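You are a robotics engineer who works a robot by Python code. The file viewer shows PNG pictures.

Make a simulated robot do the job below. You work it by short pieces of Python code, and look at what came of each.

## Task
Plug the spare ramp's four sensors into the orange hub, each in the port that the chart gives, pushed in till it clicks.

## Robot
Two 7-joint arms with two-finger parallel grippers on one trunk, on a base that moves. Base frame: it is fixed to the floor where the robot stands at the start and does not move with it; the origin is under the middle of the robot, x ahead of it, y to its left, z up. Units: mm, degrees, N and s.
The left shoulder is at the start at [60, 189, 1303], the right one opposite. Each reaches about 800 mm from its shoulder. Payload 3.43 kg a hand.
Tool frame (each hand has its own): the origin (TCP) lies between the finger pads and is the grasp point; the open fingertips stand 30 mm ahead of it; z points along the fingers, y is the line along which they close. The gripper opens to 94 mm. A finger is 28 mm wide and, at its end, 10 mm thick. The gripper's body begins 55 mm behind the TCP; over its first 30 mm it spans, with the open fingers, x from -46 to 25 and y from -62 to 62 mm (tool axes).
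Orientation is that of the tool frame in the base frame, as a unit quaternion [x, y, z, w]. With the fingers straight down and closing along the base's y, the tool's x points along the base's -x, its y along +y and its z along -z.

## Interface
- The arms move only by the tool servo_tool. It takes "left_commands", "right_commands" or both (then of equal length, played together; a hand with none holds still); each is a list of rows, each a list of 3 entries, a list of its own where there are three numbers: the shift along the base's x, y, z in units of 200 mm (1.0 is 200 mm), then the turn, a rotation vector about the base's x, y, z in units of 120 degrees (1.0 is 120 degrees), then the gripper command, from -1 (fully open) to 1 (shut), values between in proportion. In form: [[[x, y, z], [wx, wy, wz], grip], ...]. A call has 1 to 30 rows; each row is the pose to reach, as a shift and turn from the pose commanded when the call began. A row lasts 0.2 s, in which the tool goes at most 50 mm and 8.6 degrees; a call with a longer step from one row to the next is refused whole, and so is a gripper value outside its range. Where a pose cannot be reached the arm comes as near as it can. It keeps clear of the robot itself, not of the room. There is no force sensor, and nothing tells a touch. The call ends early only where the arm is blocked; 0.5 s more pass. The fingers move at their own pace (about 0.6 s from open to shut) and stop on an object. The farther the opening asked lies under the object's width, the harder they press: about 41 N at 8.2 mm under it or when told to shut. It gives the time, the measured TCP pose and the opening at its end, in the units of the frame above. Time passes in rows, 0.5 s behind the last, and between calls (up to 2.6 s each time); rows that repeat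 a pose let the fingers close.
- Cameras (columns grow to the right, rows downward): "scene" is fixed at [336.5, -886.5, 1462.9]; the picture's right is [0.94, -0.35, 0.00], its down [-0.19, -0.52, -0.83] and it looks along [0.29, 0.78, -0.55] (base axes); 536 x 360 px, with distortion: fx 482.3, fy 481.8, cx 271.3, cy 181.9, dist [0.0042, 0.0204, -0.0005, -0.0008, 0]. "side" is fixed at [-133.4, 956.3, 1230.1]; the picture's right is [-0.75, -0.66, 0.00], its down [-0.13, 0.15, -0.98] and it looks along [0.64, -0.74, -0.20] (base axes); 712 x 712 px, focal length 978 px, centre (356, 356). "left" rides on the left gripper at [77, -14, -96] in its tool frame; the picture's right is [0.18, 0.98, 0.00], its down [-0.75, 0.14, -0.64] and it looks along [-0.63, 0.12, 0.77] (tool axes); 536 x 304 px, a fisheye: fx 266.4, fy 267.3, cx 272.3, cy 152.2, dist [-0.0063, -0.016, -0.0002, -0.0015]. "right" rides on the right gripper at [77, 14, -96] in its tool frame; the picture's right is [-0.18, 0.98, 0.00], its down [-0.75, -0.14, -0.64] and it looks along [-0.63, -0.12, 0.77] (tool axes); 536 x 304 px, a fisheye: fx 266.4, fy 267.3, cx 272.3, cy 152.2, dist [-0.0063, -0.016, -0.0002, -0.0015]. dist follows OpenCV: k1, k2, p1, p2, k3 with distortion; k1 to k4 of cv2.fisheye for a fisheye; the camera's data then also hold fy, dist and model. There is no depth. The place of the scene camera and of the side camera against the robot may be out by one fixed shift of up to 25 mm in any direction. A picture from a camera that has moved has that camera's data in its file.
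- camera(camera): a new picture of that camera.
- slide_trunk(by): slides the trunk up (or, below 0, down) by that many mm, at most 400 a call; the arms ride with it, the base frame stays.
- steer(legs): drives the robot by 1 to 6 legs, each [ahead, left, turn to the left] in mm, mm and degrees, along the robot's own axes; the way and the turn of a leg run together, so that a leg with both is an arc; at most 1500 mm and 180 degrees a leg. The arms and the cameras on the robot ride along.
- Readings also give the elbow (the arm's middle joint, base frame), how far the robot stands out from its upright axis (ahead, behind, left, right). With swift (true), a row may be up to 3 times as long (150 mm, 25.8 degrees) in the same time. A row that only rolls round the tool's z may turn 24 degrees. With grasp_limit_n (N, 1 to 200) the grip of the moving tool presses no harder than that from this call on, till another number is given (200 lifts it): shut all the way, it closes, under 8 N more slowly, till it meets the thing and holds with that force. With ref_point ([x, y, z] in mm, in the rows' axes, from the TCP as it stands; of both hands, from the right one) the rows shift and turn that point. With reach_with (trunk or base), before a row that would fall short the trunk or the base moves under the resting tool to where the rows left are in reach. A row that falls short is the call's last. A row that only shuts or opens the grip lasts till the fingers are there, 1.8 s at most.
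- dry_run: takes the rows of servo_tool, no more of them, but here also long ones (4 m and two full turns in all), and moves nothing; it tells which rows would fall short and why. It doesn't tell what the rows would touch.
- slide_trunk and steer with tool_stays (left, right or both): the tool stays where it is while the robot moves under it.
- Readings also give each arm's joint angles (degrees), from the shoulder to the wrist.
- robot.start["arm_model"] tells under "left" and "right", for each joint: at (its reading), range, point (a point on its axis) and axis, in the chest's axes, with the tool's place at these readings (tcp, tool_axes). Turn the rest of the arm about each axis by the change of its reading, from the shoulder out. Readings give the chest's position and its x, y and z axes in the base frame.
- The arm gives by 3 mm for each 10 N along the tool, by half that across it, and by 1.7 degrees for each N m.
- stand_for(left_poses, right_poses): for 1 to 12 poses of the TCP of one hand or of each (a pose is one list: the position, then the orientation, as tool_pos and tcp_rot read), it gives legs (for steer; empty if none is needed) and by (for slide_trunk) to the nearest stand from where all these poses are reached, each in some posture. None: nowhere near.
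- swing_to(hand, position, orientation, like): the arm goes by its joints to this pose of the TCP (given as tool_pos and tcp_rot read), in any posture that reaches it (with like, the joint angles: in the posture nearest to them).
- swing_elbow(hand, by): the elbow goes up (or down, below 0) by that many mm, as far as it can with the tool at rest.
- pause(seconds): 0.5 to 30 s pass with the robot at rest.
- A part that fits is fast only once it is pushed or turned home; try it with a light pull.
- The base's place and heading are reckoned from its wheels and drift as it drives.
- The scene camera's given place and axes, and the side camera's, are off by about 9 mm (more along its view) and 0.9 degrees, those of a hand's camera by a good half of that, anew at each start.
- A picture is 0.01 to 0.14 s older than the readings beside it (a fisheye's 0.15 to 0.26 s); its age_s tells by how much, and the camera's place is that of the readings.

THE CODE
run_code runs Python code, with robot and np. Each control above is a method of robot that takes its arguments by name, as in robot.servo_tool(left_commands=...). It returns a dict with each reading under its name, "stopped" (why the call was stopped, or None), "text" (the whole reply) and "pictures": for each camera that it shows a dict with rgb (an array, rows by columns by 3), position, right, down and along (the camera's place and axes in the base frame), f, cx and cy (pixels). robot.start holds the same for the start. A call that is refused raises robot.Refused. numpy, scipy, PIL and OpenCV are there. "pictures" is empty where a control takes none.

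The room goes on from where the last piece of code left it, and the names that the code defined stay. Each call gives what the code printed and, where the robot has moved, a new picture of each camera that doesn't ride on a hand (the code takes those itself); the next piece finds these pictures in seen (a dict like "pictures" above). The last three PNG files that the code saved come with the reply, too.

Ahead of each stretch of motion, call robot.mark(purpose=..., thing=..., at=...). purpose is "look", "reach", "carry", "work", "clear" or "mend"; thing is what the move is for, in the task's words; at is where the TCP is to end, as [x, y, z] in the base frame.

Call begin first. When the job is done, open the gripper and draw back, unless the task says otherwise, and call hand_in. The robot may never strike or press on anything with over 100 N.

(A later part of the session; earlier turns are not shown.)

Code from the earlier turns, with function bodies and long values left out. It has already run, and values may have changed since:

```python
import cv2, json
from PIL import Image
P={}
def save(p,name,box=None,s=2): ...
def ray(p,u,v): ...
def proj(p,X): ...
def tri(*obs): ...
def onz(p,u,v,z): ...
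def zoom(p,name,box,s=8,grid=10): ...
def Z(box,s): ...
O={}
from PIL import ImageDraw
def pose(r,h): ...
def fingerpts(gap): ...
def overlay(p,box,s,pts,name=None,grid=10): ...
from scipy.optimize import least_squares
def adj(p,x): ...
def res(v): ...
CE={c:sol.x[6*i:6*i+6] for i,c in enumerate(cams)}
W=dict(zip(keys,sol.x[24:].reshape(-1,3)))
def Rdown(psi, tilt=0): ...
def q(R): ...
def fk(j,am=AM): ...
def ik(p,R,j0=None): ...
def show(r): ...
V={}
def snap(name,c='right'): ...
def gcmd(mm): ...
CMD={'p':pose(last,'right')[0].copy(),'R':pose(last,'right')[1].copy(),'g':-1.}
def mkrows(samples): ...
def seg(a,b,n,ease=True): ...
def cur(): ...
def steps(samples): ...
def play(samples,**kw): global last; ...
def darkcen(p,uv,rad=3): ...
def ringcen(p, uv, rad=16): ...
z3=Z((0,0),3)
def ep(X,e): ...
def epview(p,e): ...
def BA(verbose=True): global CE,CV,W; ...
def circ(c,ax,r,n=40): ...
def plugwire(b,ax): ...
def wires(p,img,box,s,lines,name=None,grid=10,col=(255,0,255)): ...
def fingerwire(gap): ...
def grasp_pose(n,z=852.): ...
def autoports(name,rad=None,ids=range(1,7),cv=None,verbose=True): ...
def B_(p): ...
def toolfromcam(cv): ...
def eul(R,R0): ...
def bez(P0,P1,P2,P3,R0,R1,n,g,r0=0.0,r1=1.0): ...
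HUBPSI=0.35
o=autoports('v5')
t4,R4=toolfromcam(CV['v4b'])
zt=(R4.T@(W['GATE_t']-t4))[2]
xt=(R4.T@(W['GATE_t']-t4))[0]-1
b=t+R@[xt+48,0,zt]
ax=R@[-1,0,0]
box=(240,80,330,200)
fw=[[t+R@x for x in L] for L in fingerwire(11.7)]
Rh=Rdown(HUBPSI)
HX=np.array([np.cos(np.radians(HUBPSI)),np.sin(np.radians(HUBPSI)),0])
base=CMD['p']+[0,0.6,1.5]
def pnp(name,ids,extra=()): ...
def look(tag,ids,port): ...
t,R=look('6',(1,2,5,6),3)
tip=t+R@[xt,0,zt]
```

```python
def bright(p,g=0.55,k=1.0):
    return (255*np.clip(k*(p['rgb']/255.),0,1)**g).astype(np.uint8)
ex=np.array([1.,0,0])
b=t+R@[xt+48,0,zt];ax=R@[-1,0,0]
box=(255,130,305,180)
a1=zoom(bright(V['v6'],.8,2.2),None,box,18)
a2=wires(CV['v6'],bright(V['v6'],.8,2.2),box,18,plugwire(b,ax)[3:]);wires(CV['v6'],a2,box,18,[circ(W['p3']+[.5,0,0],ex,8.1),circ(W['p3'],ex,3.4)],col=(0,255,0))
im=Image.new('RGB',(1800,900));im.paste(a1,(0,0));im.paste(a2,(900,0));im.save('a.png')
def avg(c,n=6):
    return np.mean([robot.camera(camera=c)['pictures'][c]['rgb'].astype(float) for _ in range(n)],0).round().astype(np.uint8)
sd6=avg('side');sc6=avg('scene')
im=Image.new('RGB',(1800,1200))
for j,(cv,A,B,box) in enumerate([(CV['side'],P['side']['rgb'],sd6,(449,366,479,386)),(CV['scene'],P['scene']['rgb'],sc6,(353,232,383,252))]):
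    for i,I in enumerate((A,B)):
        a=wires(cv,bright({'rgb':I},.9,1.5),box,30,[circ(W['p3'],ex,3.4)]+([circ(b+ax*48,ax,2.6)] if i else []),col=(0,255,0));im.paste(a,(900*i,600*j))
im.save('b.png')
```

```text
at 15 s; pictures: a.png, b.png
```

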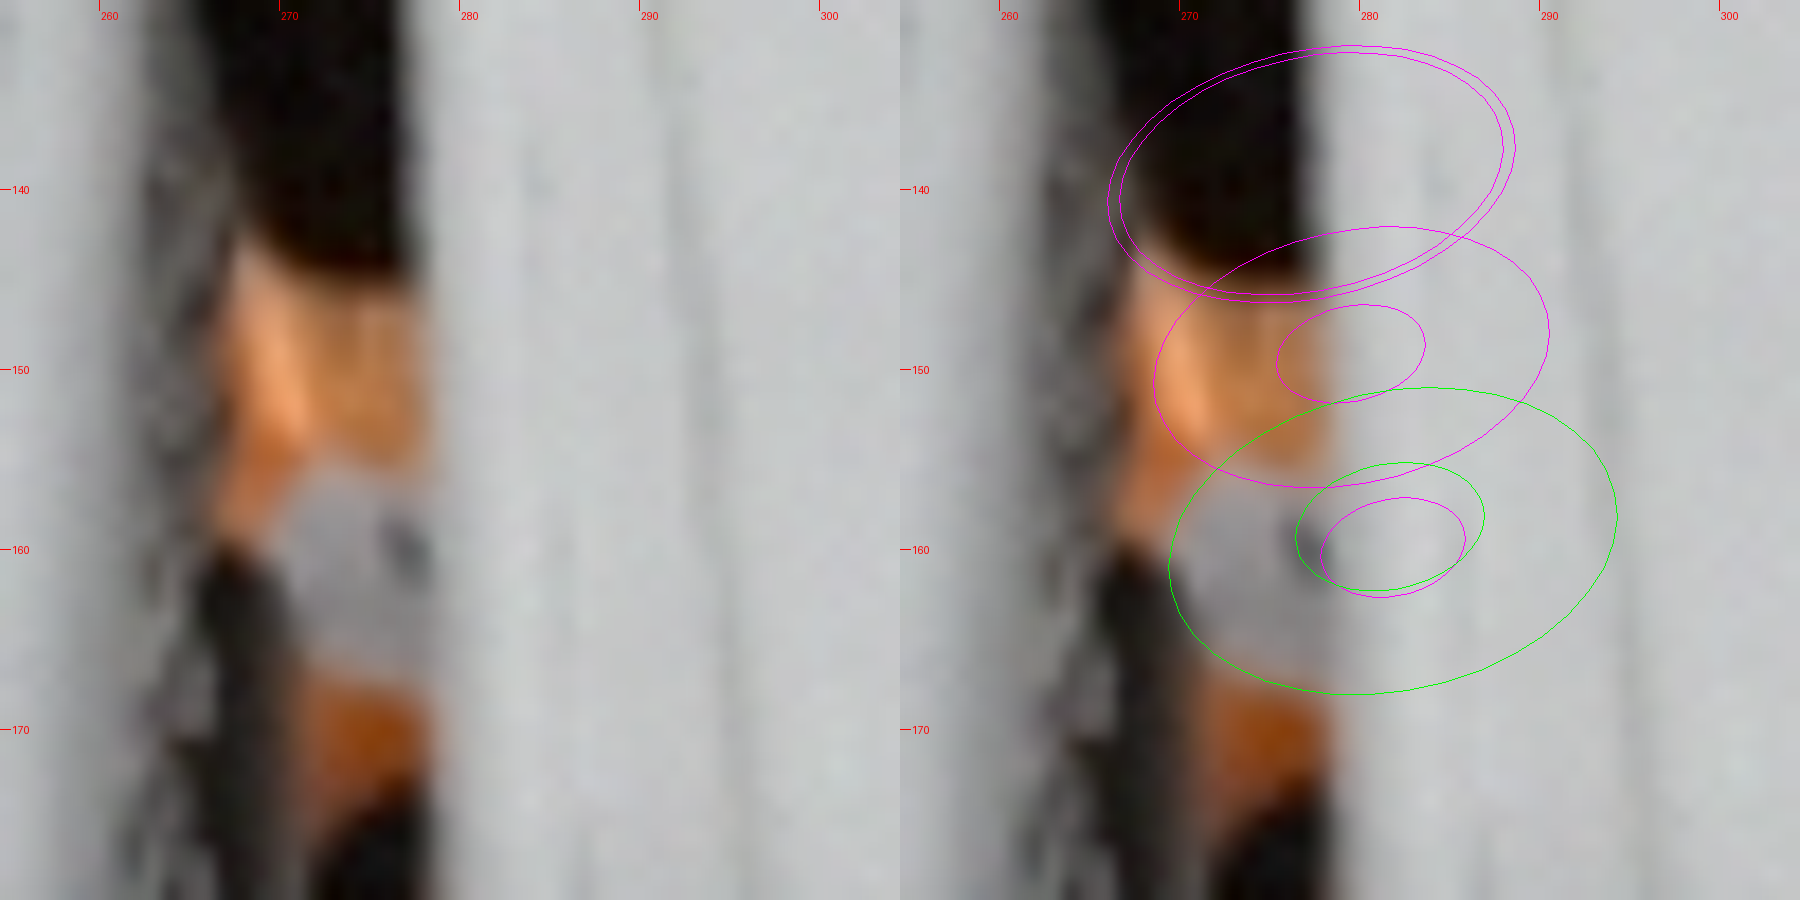

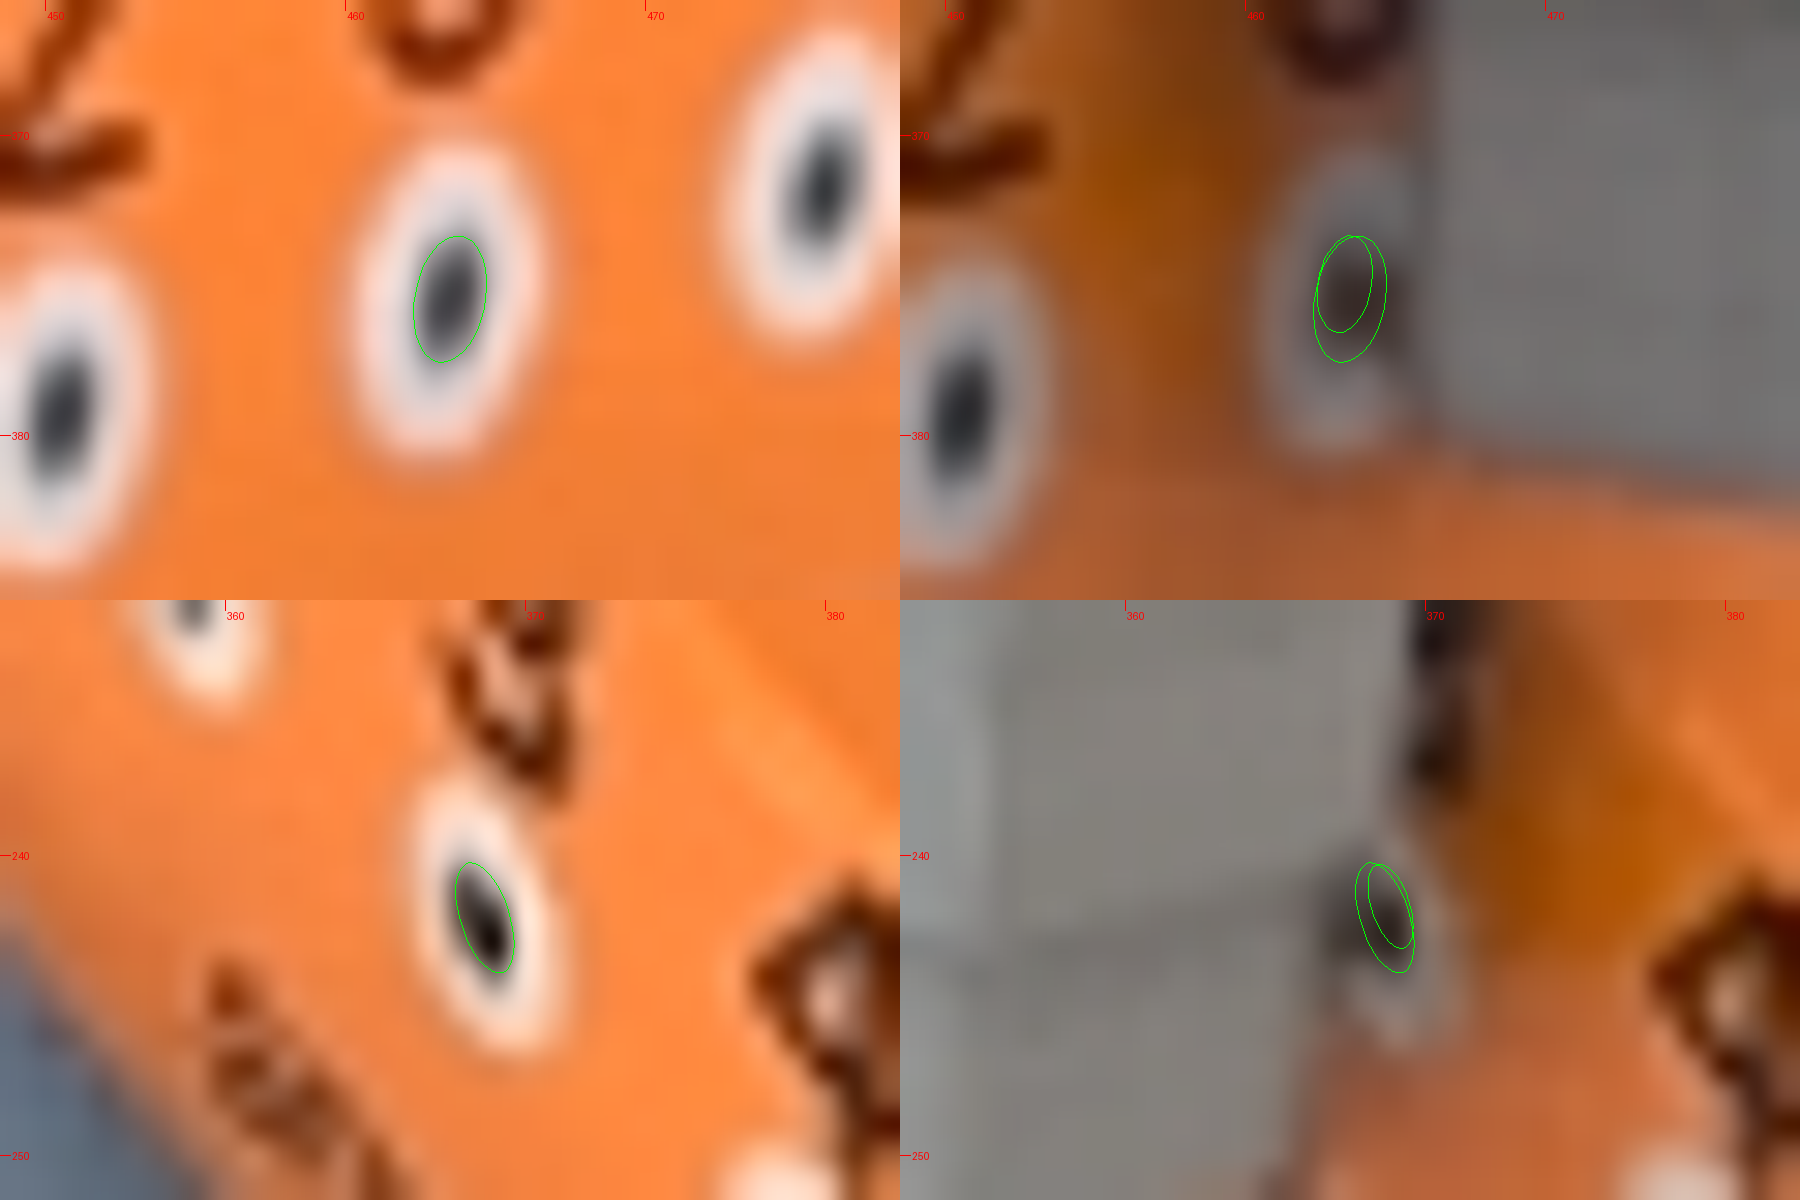

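```python
base=base+[0,0,-0.6]
r=play([(base+HX*s,Rh,1.) for s in (17,19)])
```

```text
stopped None t 15.3 tcp [ 705.1 -310.7  891.1] err [-5.9  0.6  1.6] rot err [-0.12, 0.23, -0.01] gap 11.7 J [-2.6, 50.5, 15.8, 79.6, -0.1, 34.3, 2.2]
at 15 s; pictures: scene, side
```

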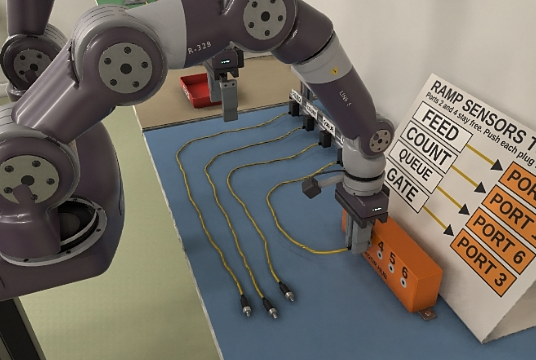

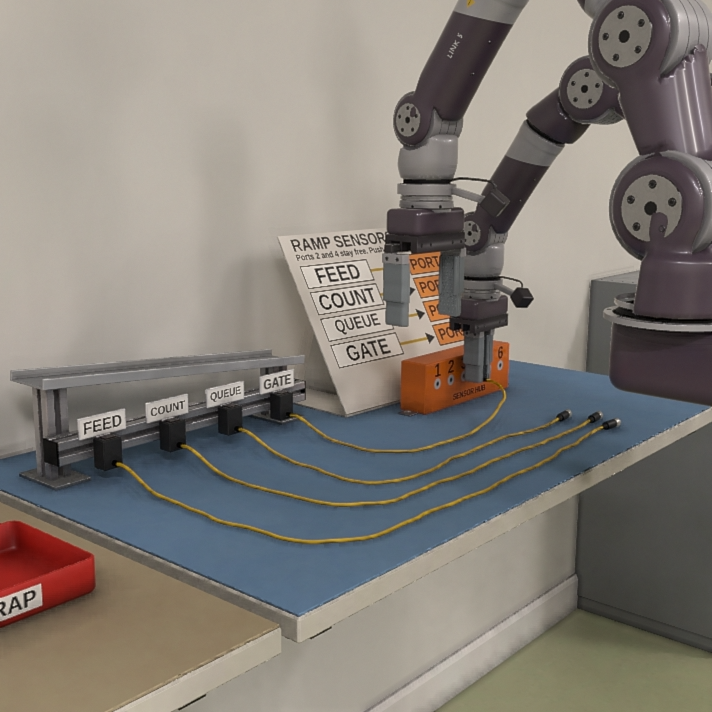

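```python
t,R=look('7',(1,2,5,6),3);tip=t+R@[xt,0,zt];print('port-tip',np.round(W['p3']-tip,2).tolist())
```

```text
ports [1, 2, 5, 6] cost 3.3 tool [706.07, -311.03, 890.57] minus cmd [-4.93, 0.25, 1.07] rot [-0.1, 0.09, -0.07]
port-tip [-3.62, -0.09, -0.7]
at 15 s; pictures: a.png
```

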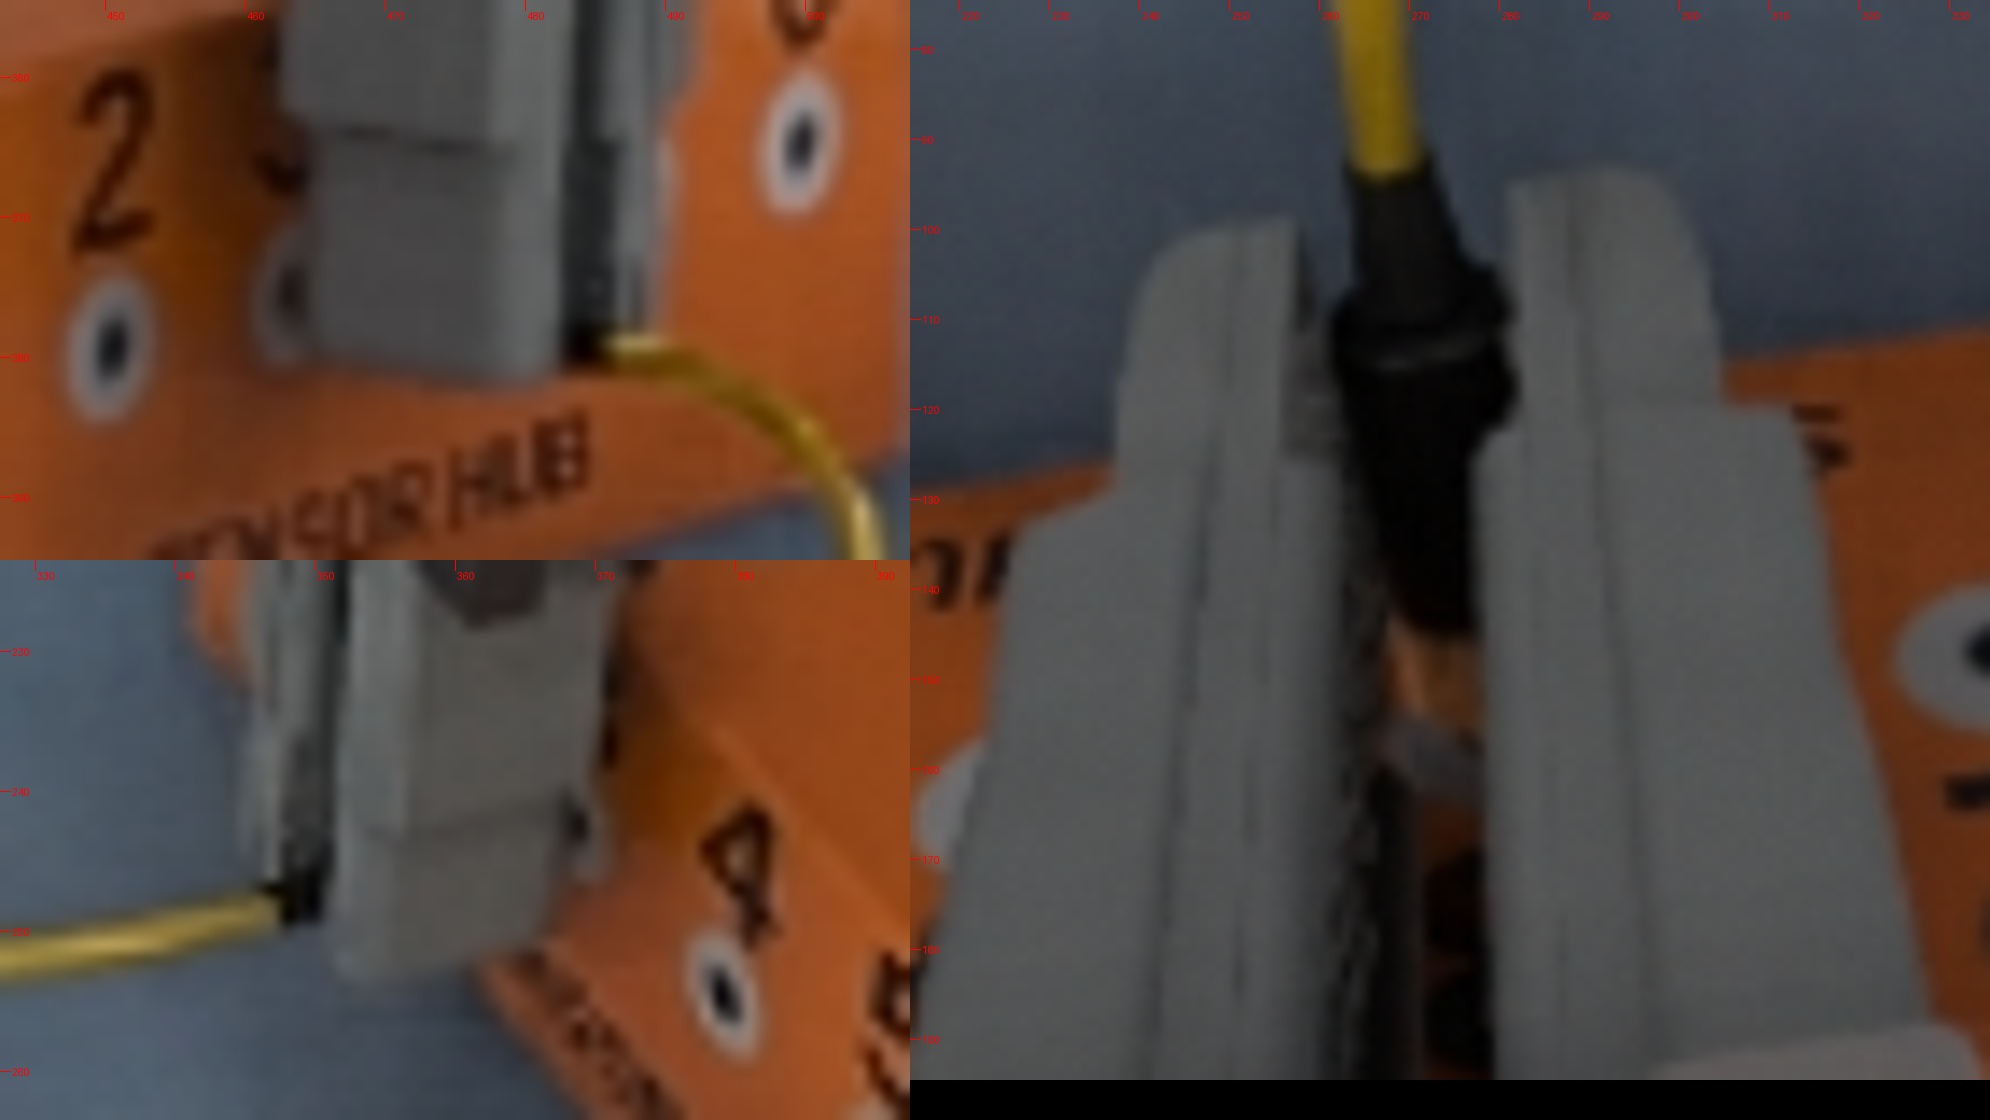

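```python
r=play([(base+HX*s,Rh,1.) for s in (22,25,28)])
print(r['chest position'],r['robot x, y, heading'])
```

```text
stopped None t 16.2 tcp [ 710.  -309.7  890.9] err [-10.    1.5   1.4] rot err [-0.12, 0.69, 0.22] gap 11.7 J [-2.6, 52.1, 14.9, 77.5, 0.0, 36.3, 2.0]
[183.0, -141.2, 1167.7] [181.0, -144.6, -0.0]
at 16 s; pictures: scene, side
```

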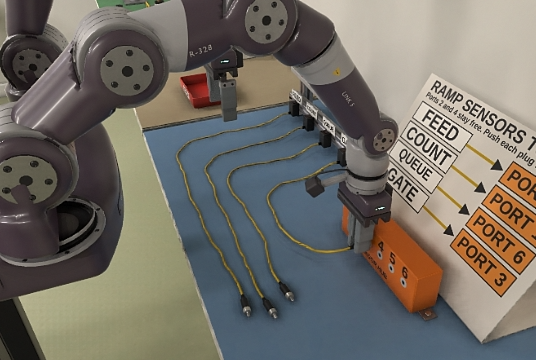

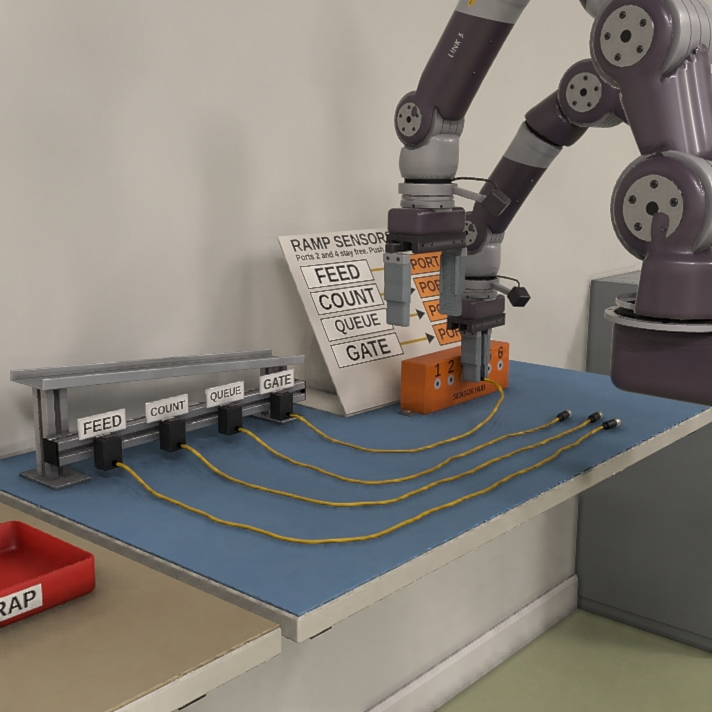

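```python
t,R=look('8',(1,2,5,6),3);tip=t+R@[xt,0,zt];print('port-tip',np.round(W['p3']-tip,2).tolist())
```

```text
ports [1, 2, 5, 6] cost 1.6 tool [711.19, -311.27, 890.86] minus cmd [-8.8, -0.05, 1.36] rot [0.05, 0.51, 0.09]
port-tip [-8.56, 0.01, -0.78]
at 16 s; pictures: a.png
```

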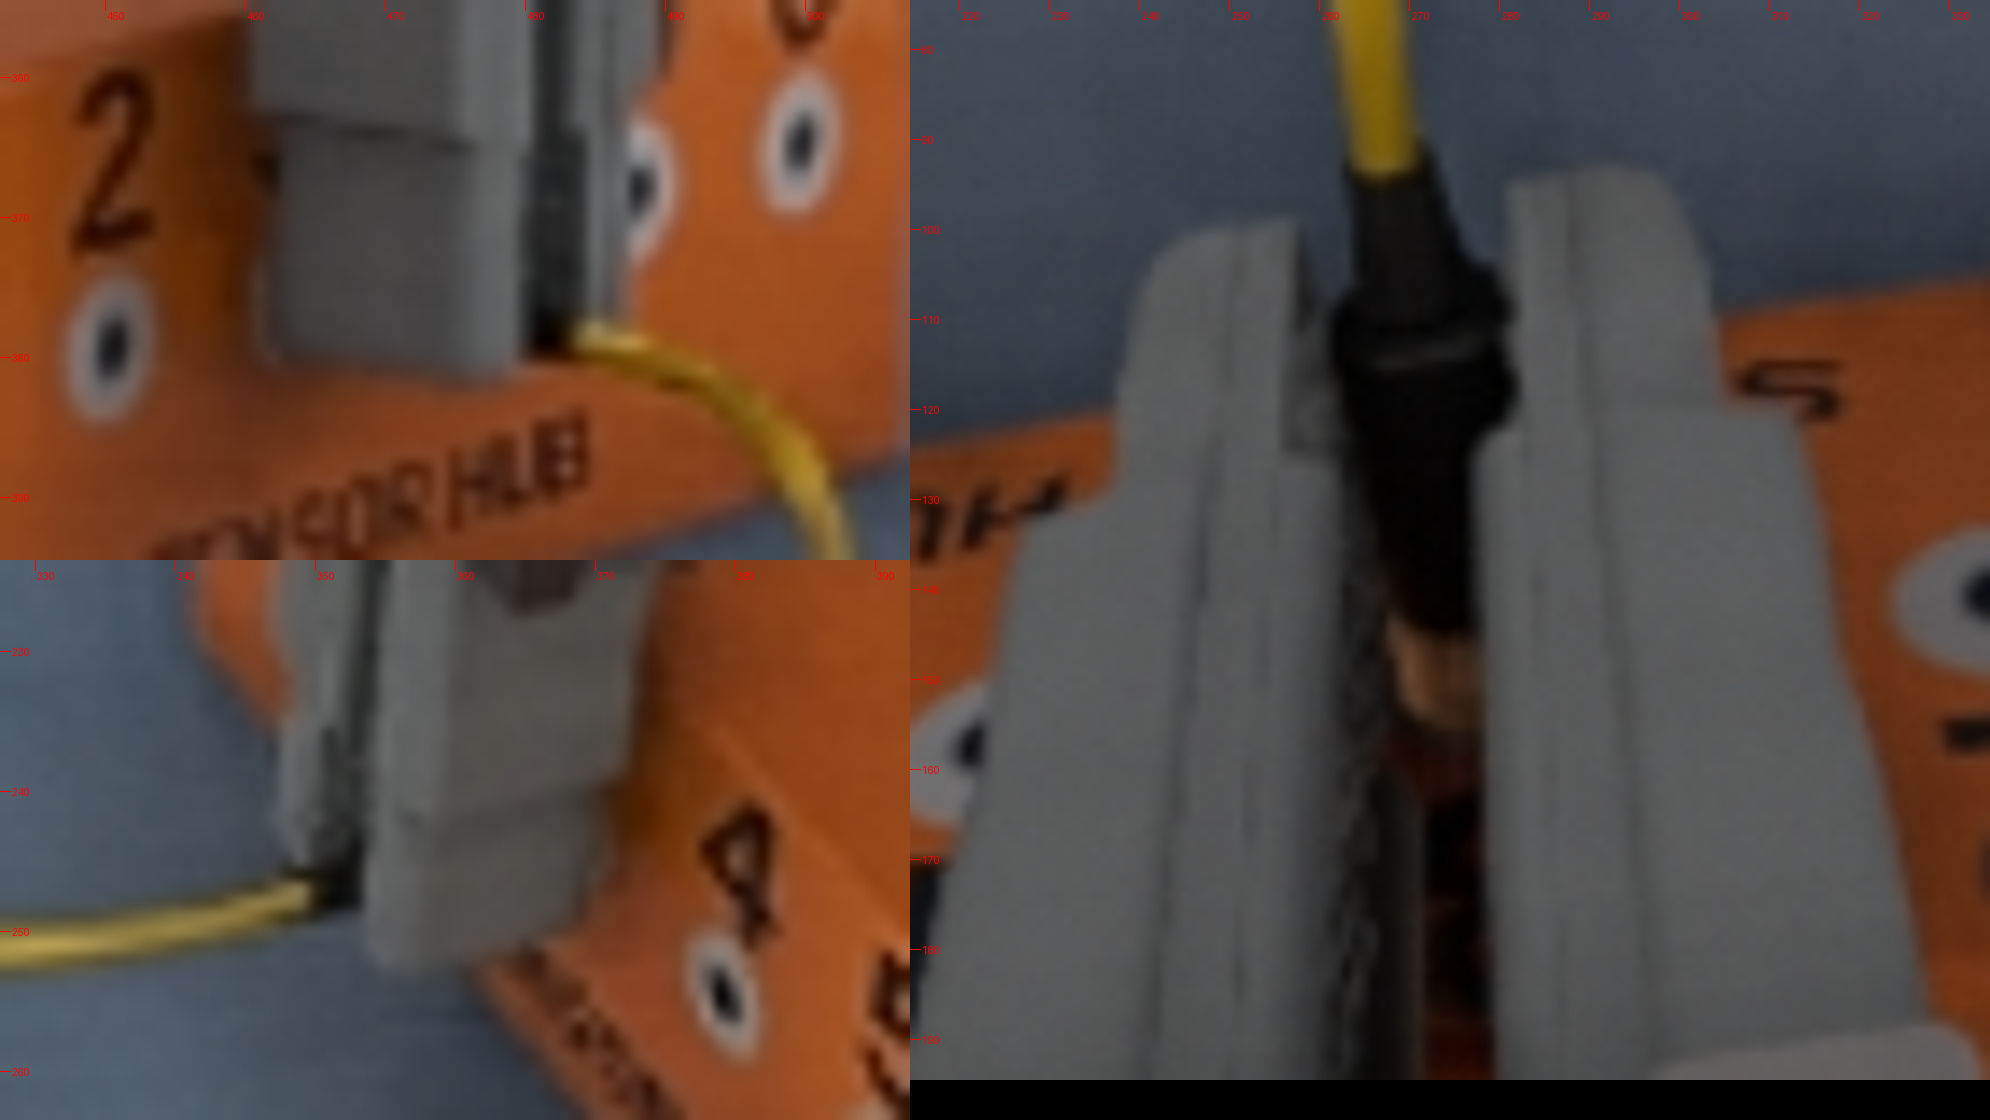

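```python
r=play([(base+HX*s,Rh,1.) for s in (31,)])
print(r['chest position'],r['robot x, y, heading'])
```

```text
stopped None t 16.6 tcp [ 710.2 -309.8  891.1] err [-12.8   1.4   1.6] rot err [-0.12, 1.03, -0.01] gap 11.7 J [-2.5, 52.6, 14.6, 76.9, 0.0, 37.1, 1.9]
[182.6, -140.8, 1168.0] [181.0, -144.6, -0.0]
at 17 s; pictures: scene, side
```

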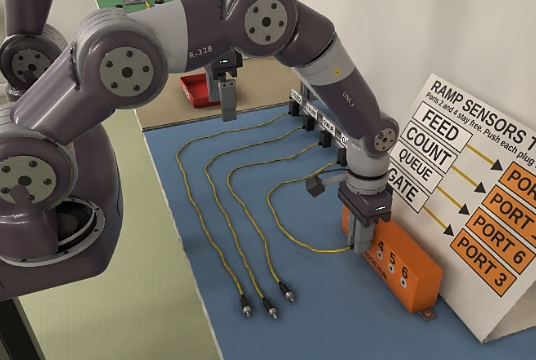

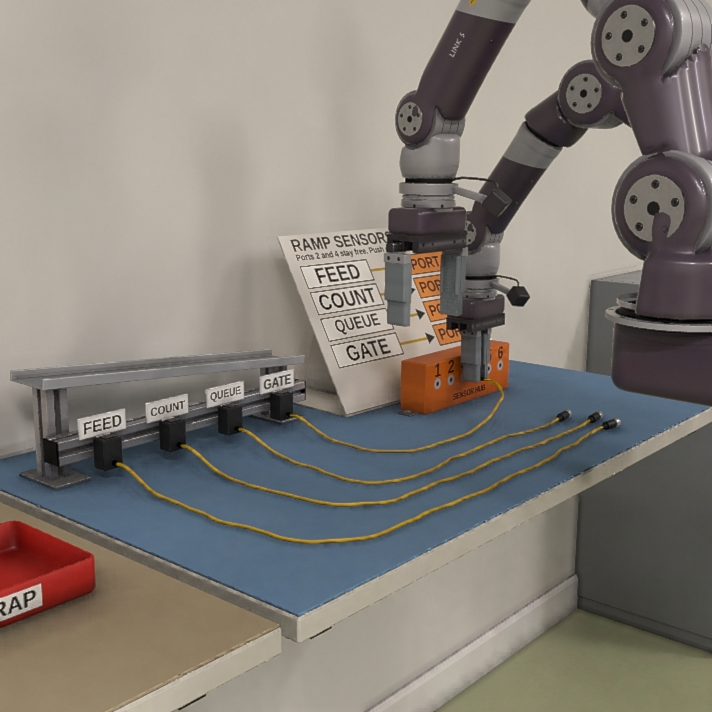

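```python
t,R=look('9',(1,2,5,6),3);tip=t+R@[xt,0,zt];print('port-tip',np.round(W['p3']-tip,2).tolist())
```

```text
ports [1, 2, 5, 6] cost 6.7 tool [711.35, -311.38, 891.23] minus cmd [-11.65, -0.17, 1.73] rot [0.11, 1.07, 0.21]
port-tip [-8.46, 0.03, -0.86]
at 17 s; pictures: a.png
```

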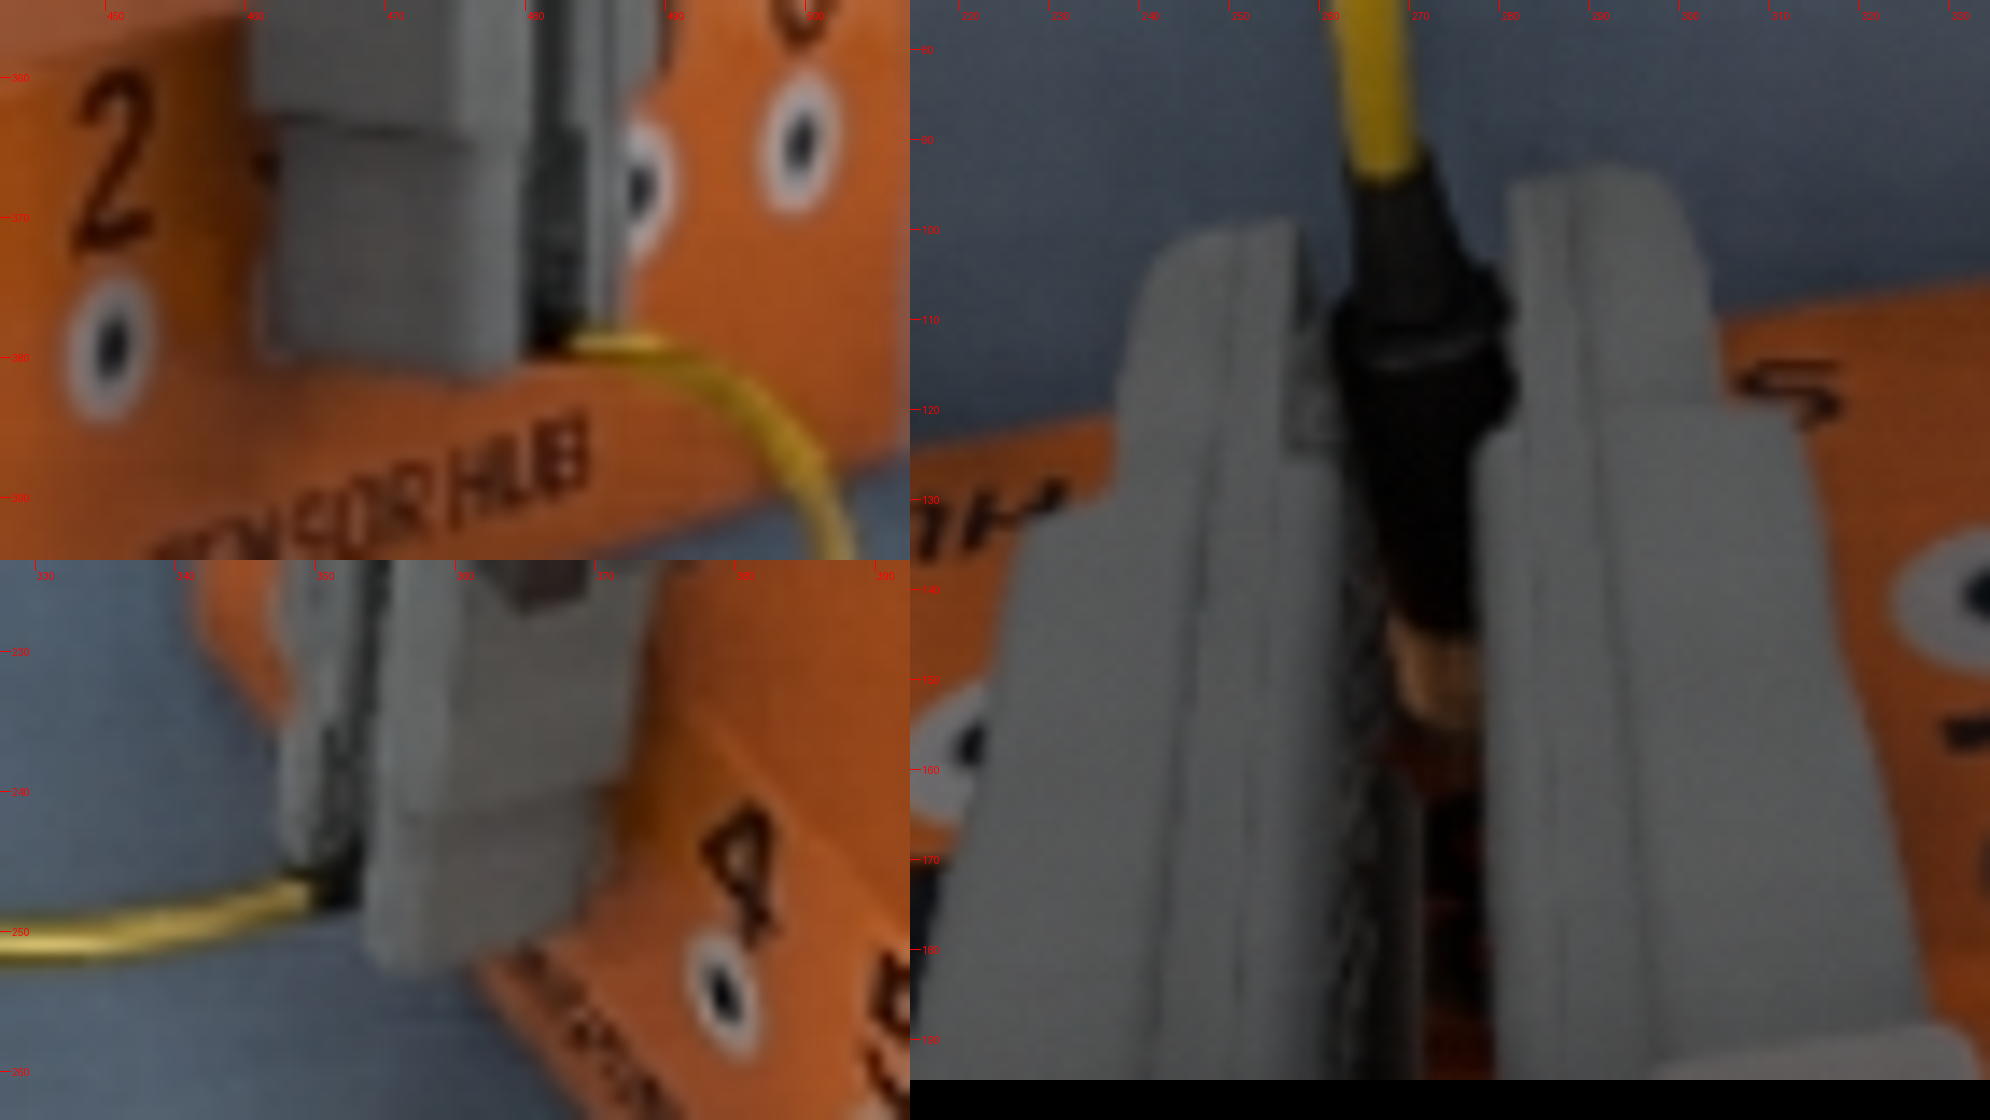

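```python
robot.mark(purpose='work',thing='GATE sensor plug, light pull',at=(base+HX*15).tolist())
r=play([(base+HX*s,Rh,1.) for s in (24,18,15)])
print(r['chest position'])
```

```text
stopped None t 17.5 tcp [ 709.1 -308.8  891.4] err [2.1 2.5 1.9] rot err [-0.11, -0.69, -0.01] gap 11.7 J [-2.7, 49.8, 16.3, 80.2, -0.3, 32.9, 2.5]
[187.8, -142.3, 1168.4]
at 18 s; pictures: scene, side
```

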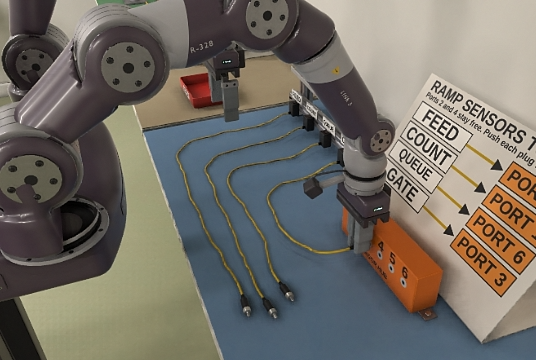

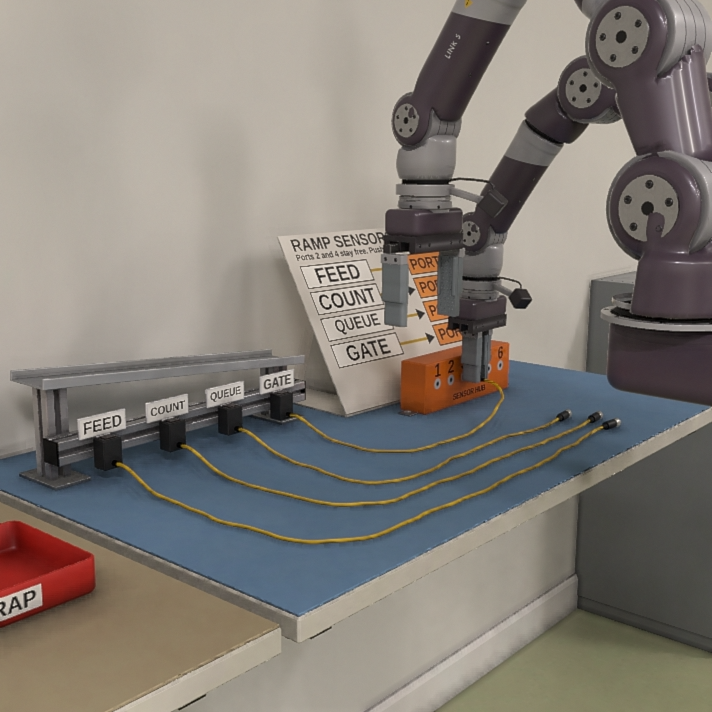

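```python
t,R=look('10',(1,2,5,6),3);tip=t+R@[xt,0,zt];print('port-tip',np.round(W['p3']-tip,2).tolist())
def topview(cv,rgb,z=823.,x0=400,x1=860,y0=-480,y1=330,s=2):
    xs=np.arange(x1,x0,-1/s);ys=np.arange(y1,y0,-1/s);Y,X=np.meshgrid(ys,xs)
    D=np.stack([X,Y,np.full_like(X,z)],-1)-cv['position'];c=D@B_(cv)
    x,y=c[...,0]/c[...,2],c[...,1]/c[...,2]
    if cv.get('model')=='radial':
        k1,k2,p1,p2,k3=cv['dist'];r2=x*x+y*y;q_=1+k1*r2+k2*r2**2
        x,y=x*q_+2*p1*x*y+p2*(r2+2*x*x),y*q_+p1*(r2+2*y*y)+2*p2*x*y
    im=Image.fromarray(cv2.remap(rgb,(cv['cx']+cv['f']*x).astype(np.float32),(cv['cy']+cv.get('fy',cv['f'])*y).astype(np.float32),cv2.INTER_CUBIC));d=ImageDraw.Draw(im)
    for yy in range(-450,y1,50): d.text(((y1-yy)*s,0),'|%d'%yy,fill=(255,0,0))
    for xx in range(450,x1,50): d.text((0,(x1-xx)*s-5),'- %d'%xx,fill=(255,0,0))
    return im
topview(CV['scene'],V['s10']['rgb']).save('b.png');topview(CV['side'],V['d10']['rgb']).save('c.png')
```

```text
ports [1, 2, 5, 6] cost 1.9 tool [710.64, -311.2, 890.28] minus cmd [3.65, 0.11, 0.78] rot [-0.0, -0.78, 0.03]
port-tip [-8.57, -0.01, -0.86]
at 18 s; pictures: a.png, b.png, c.png
```

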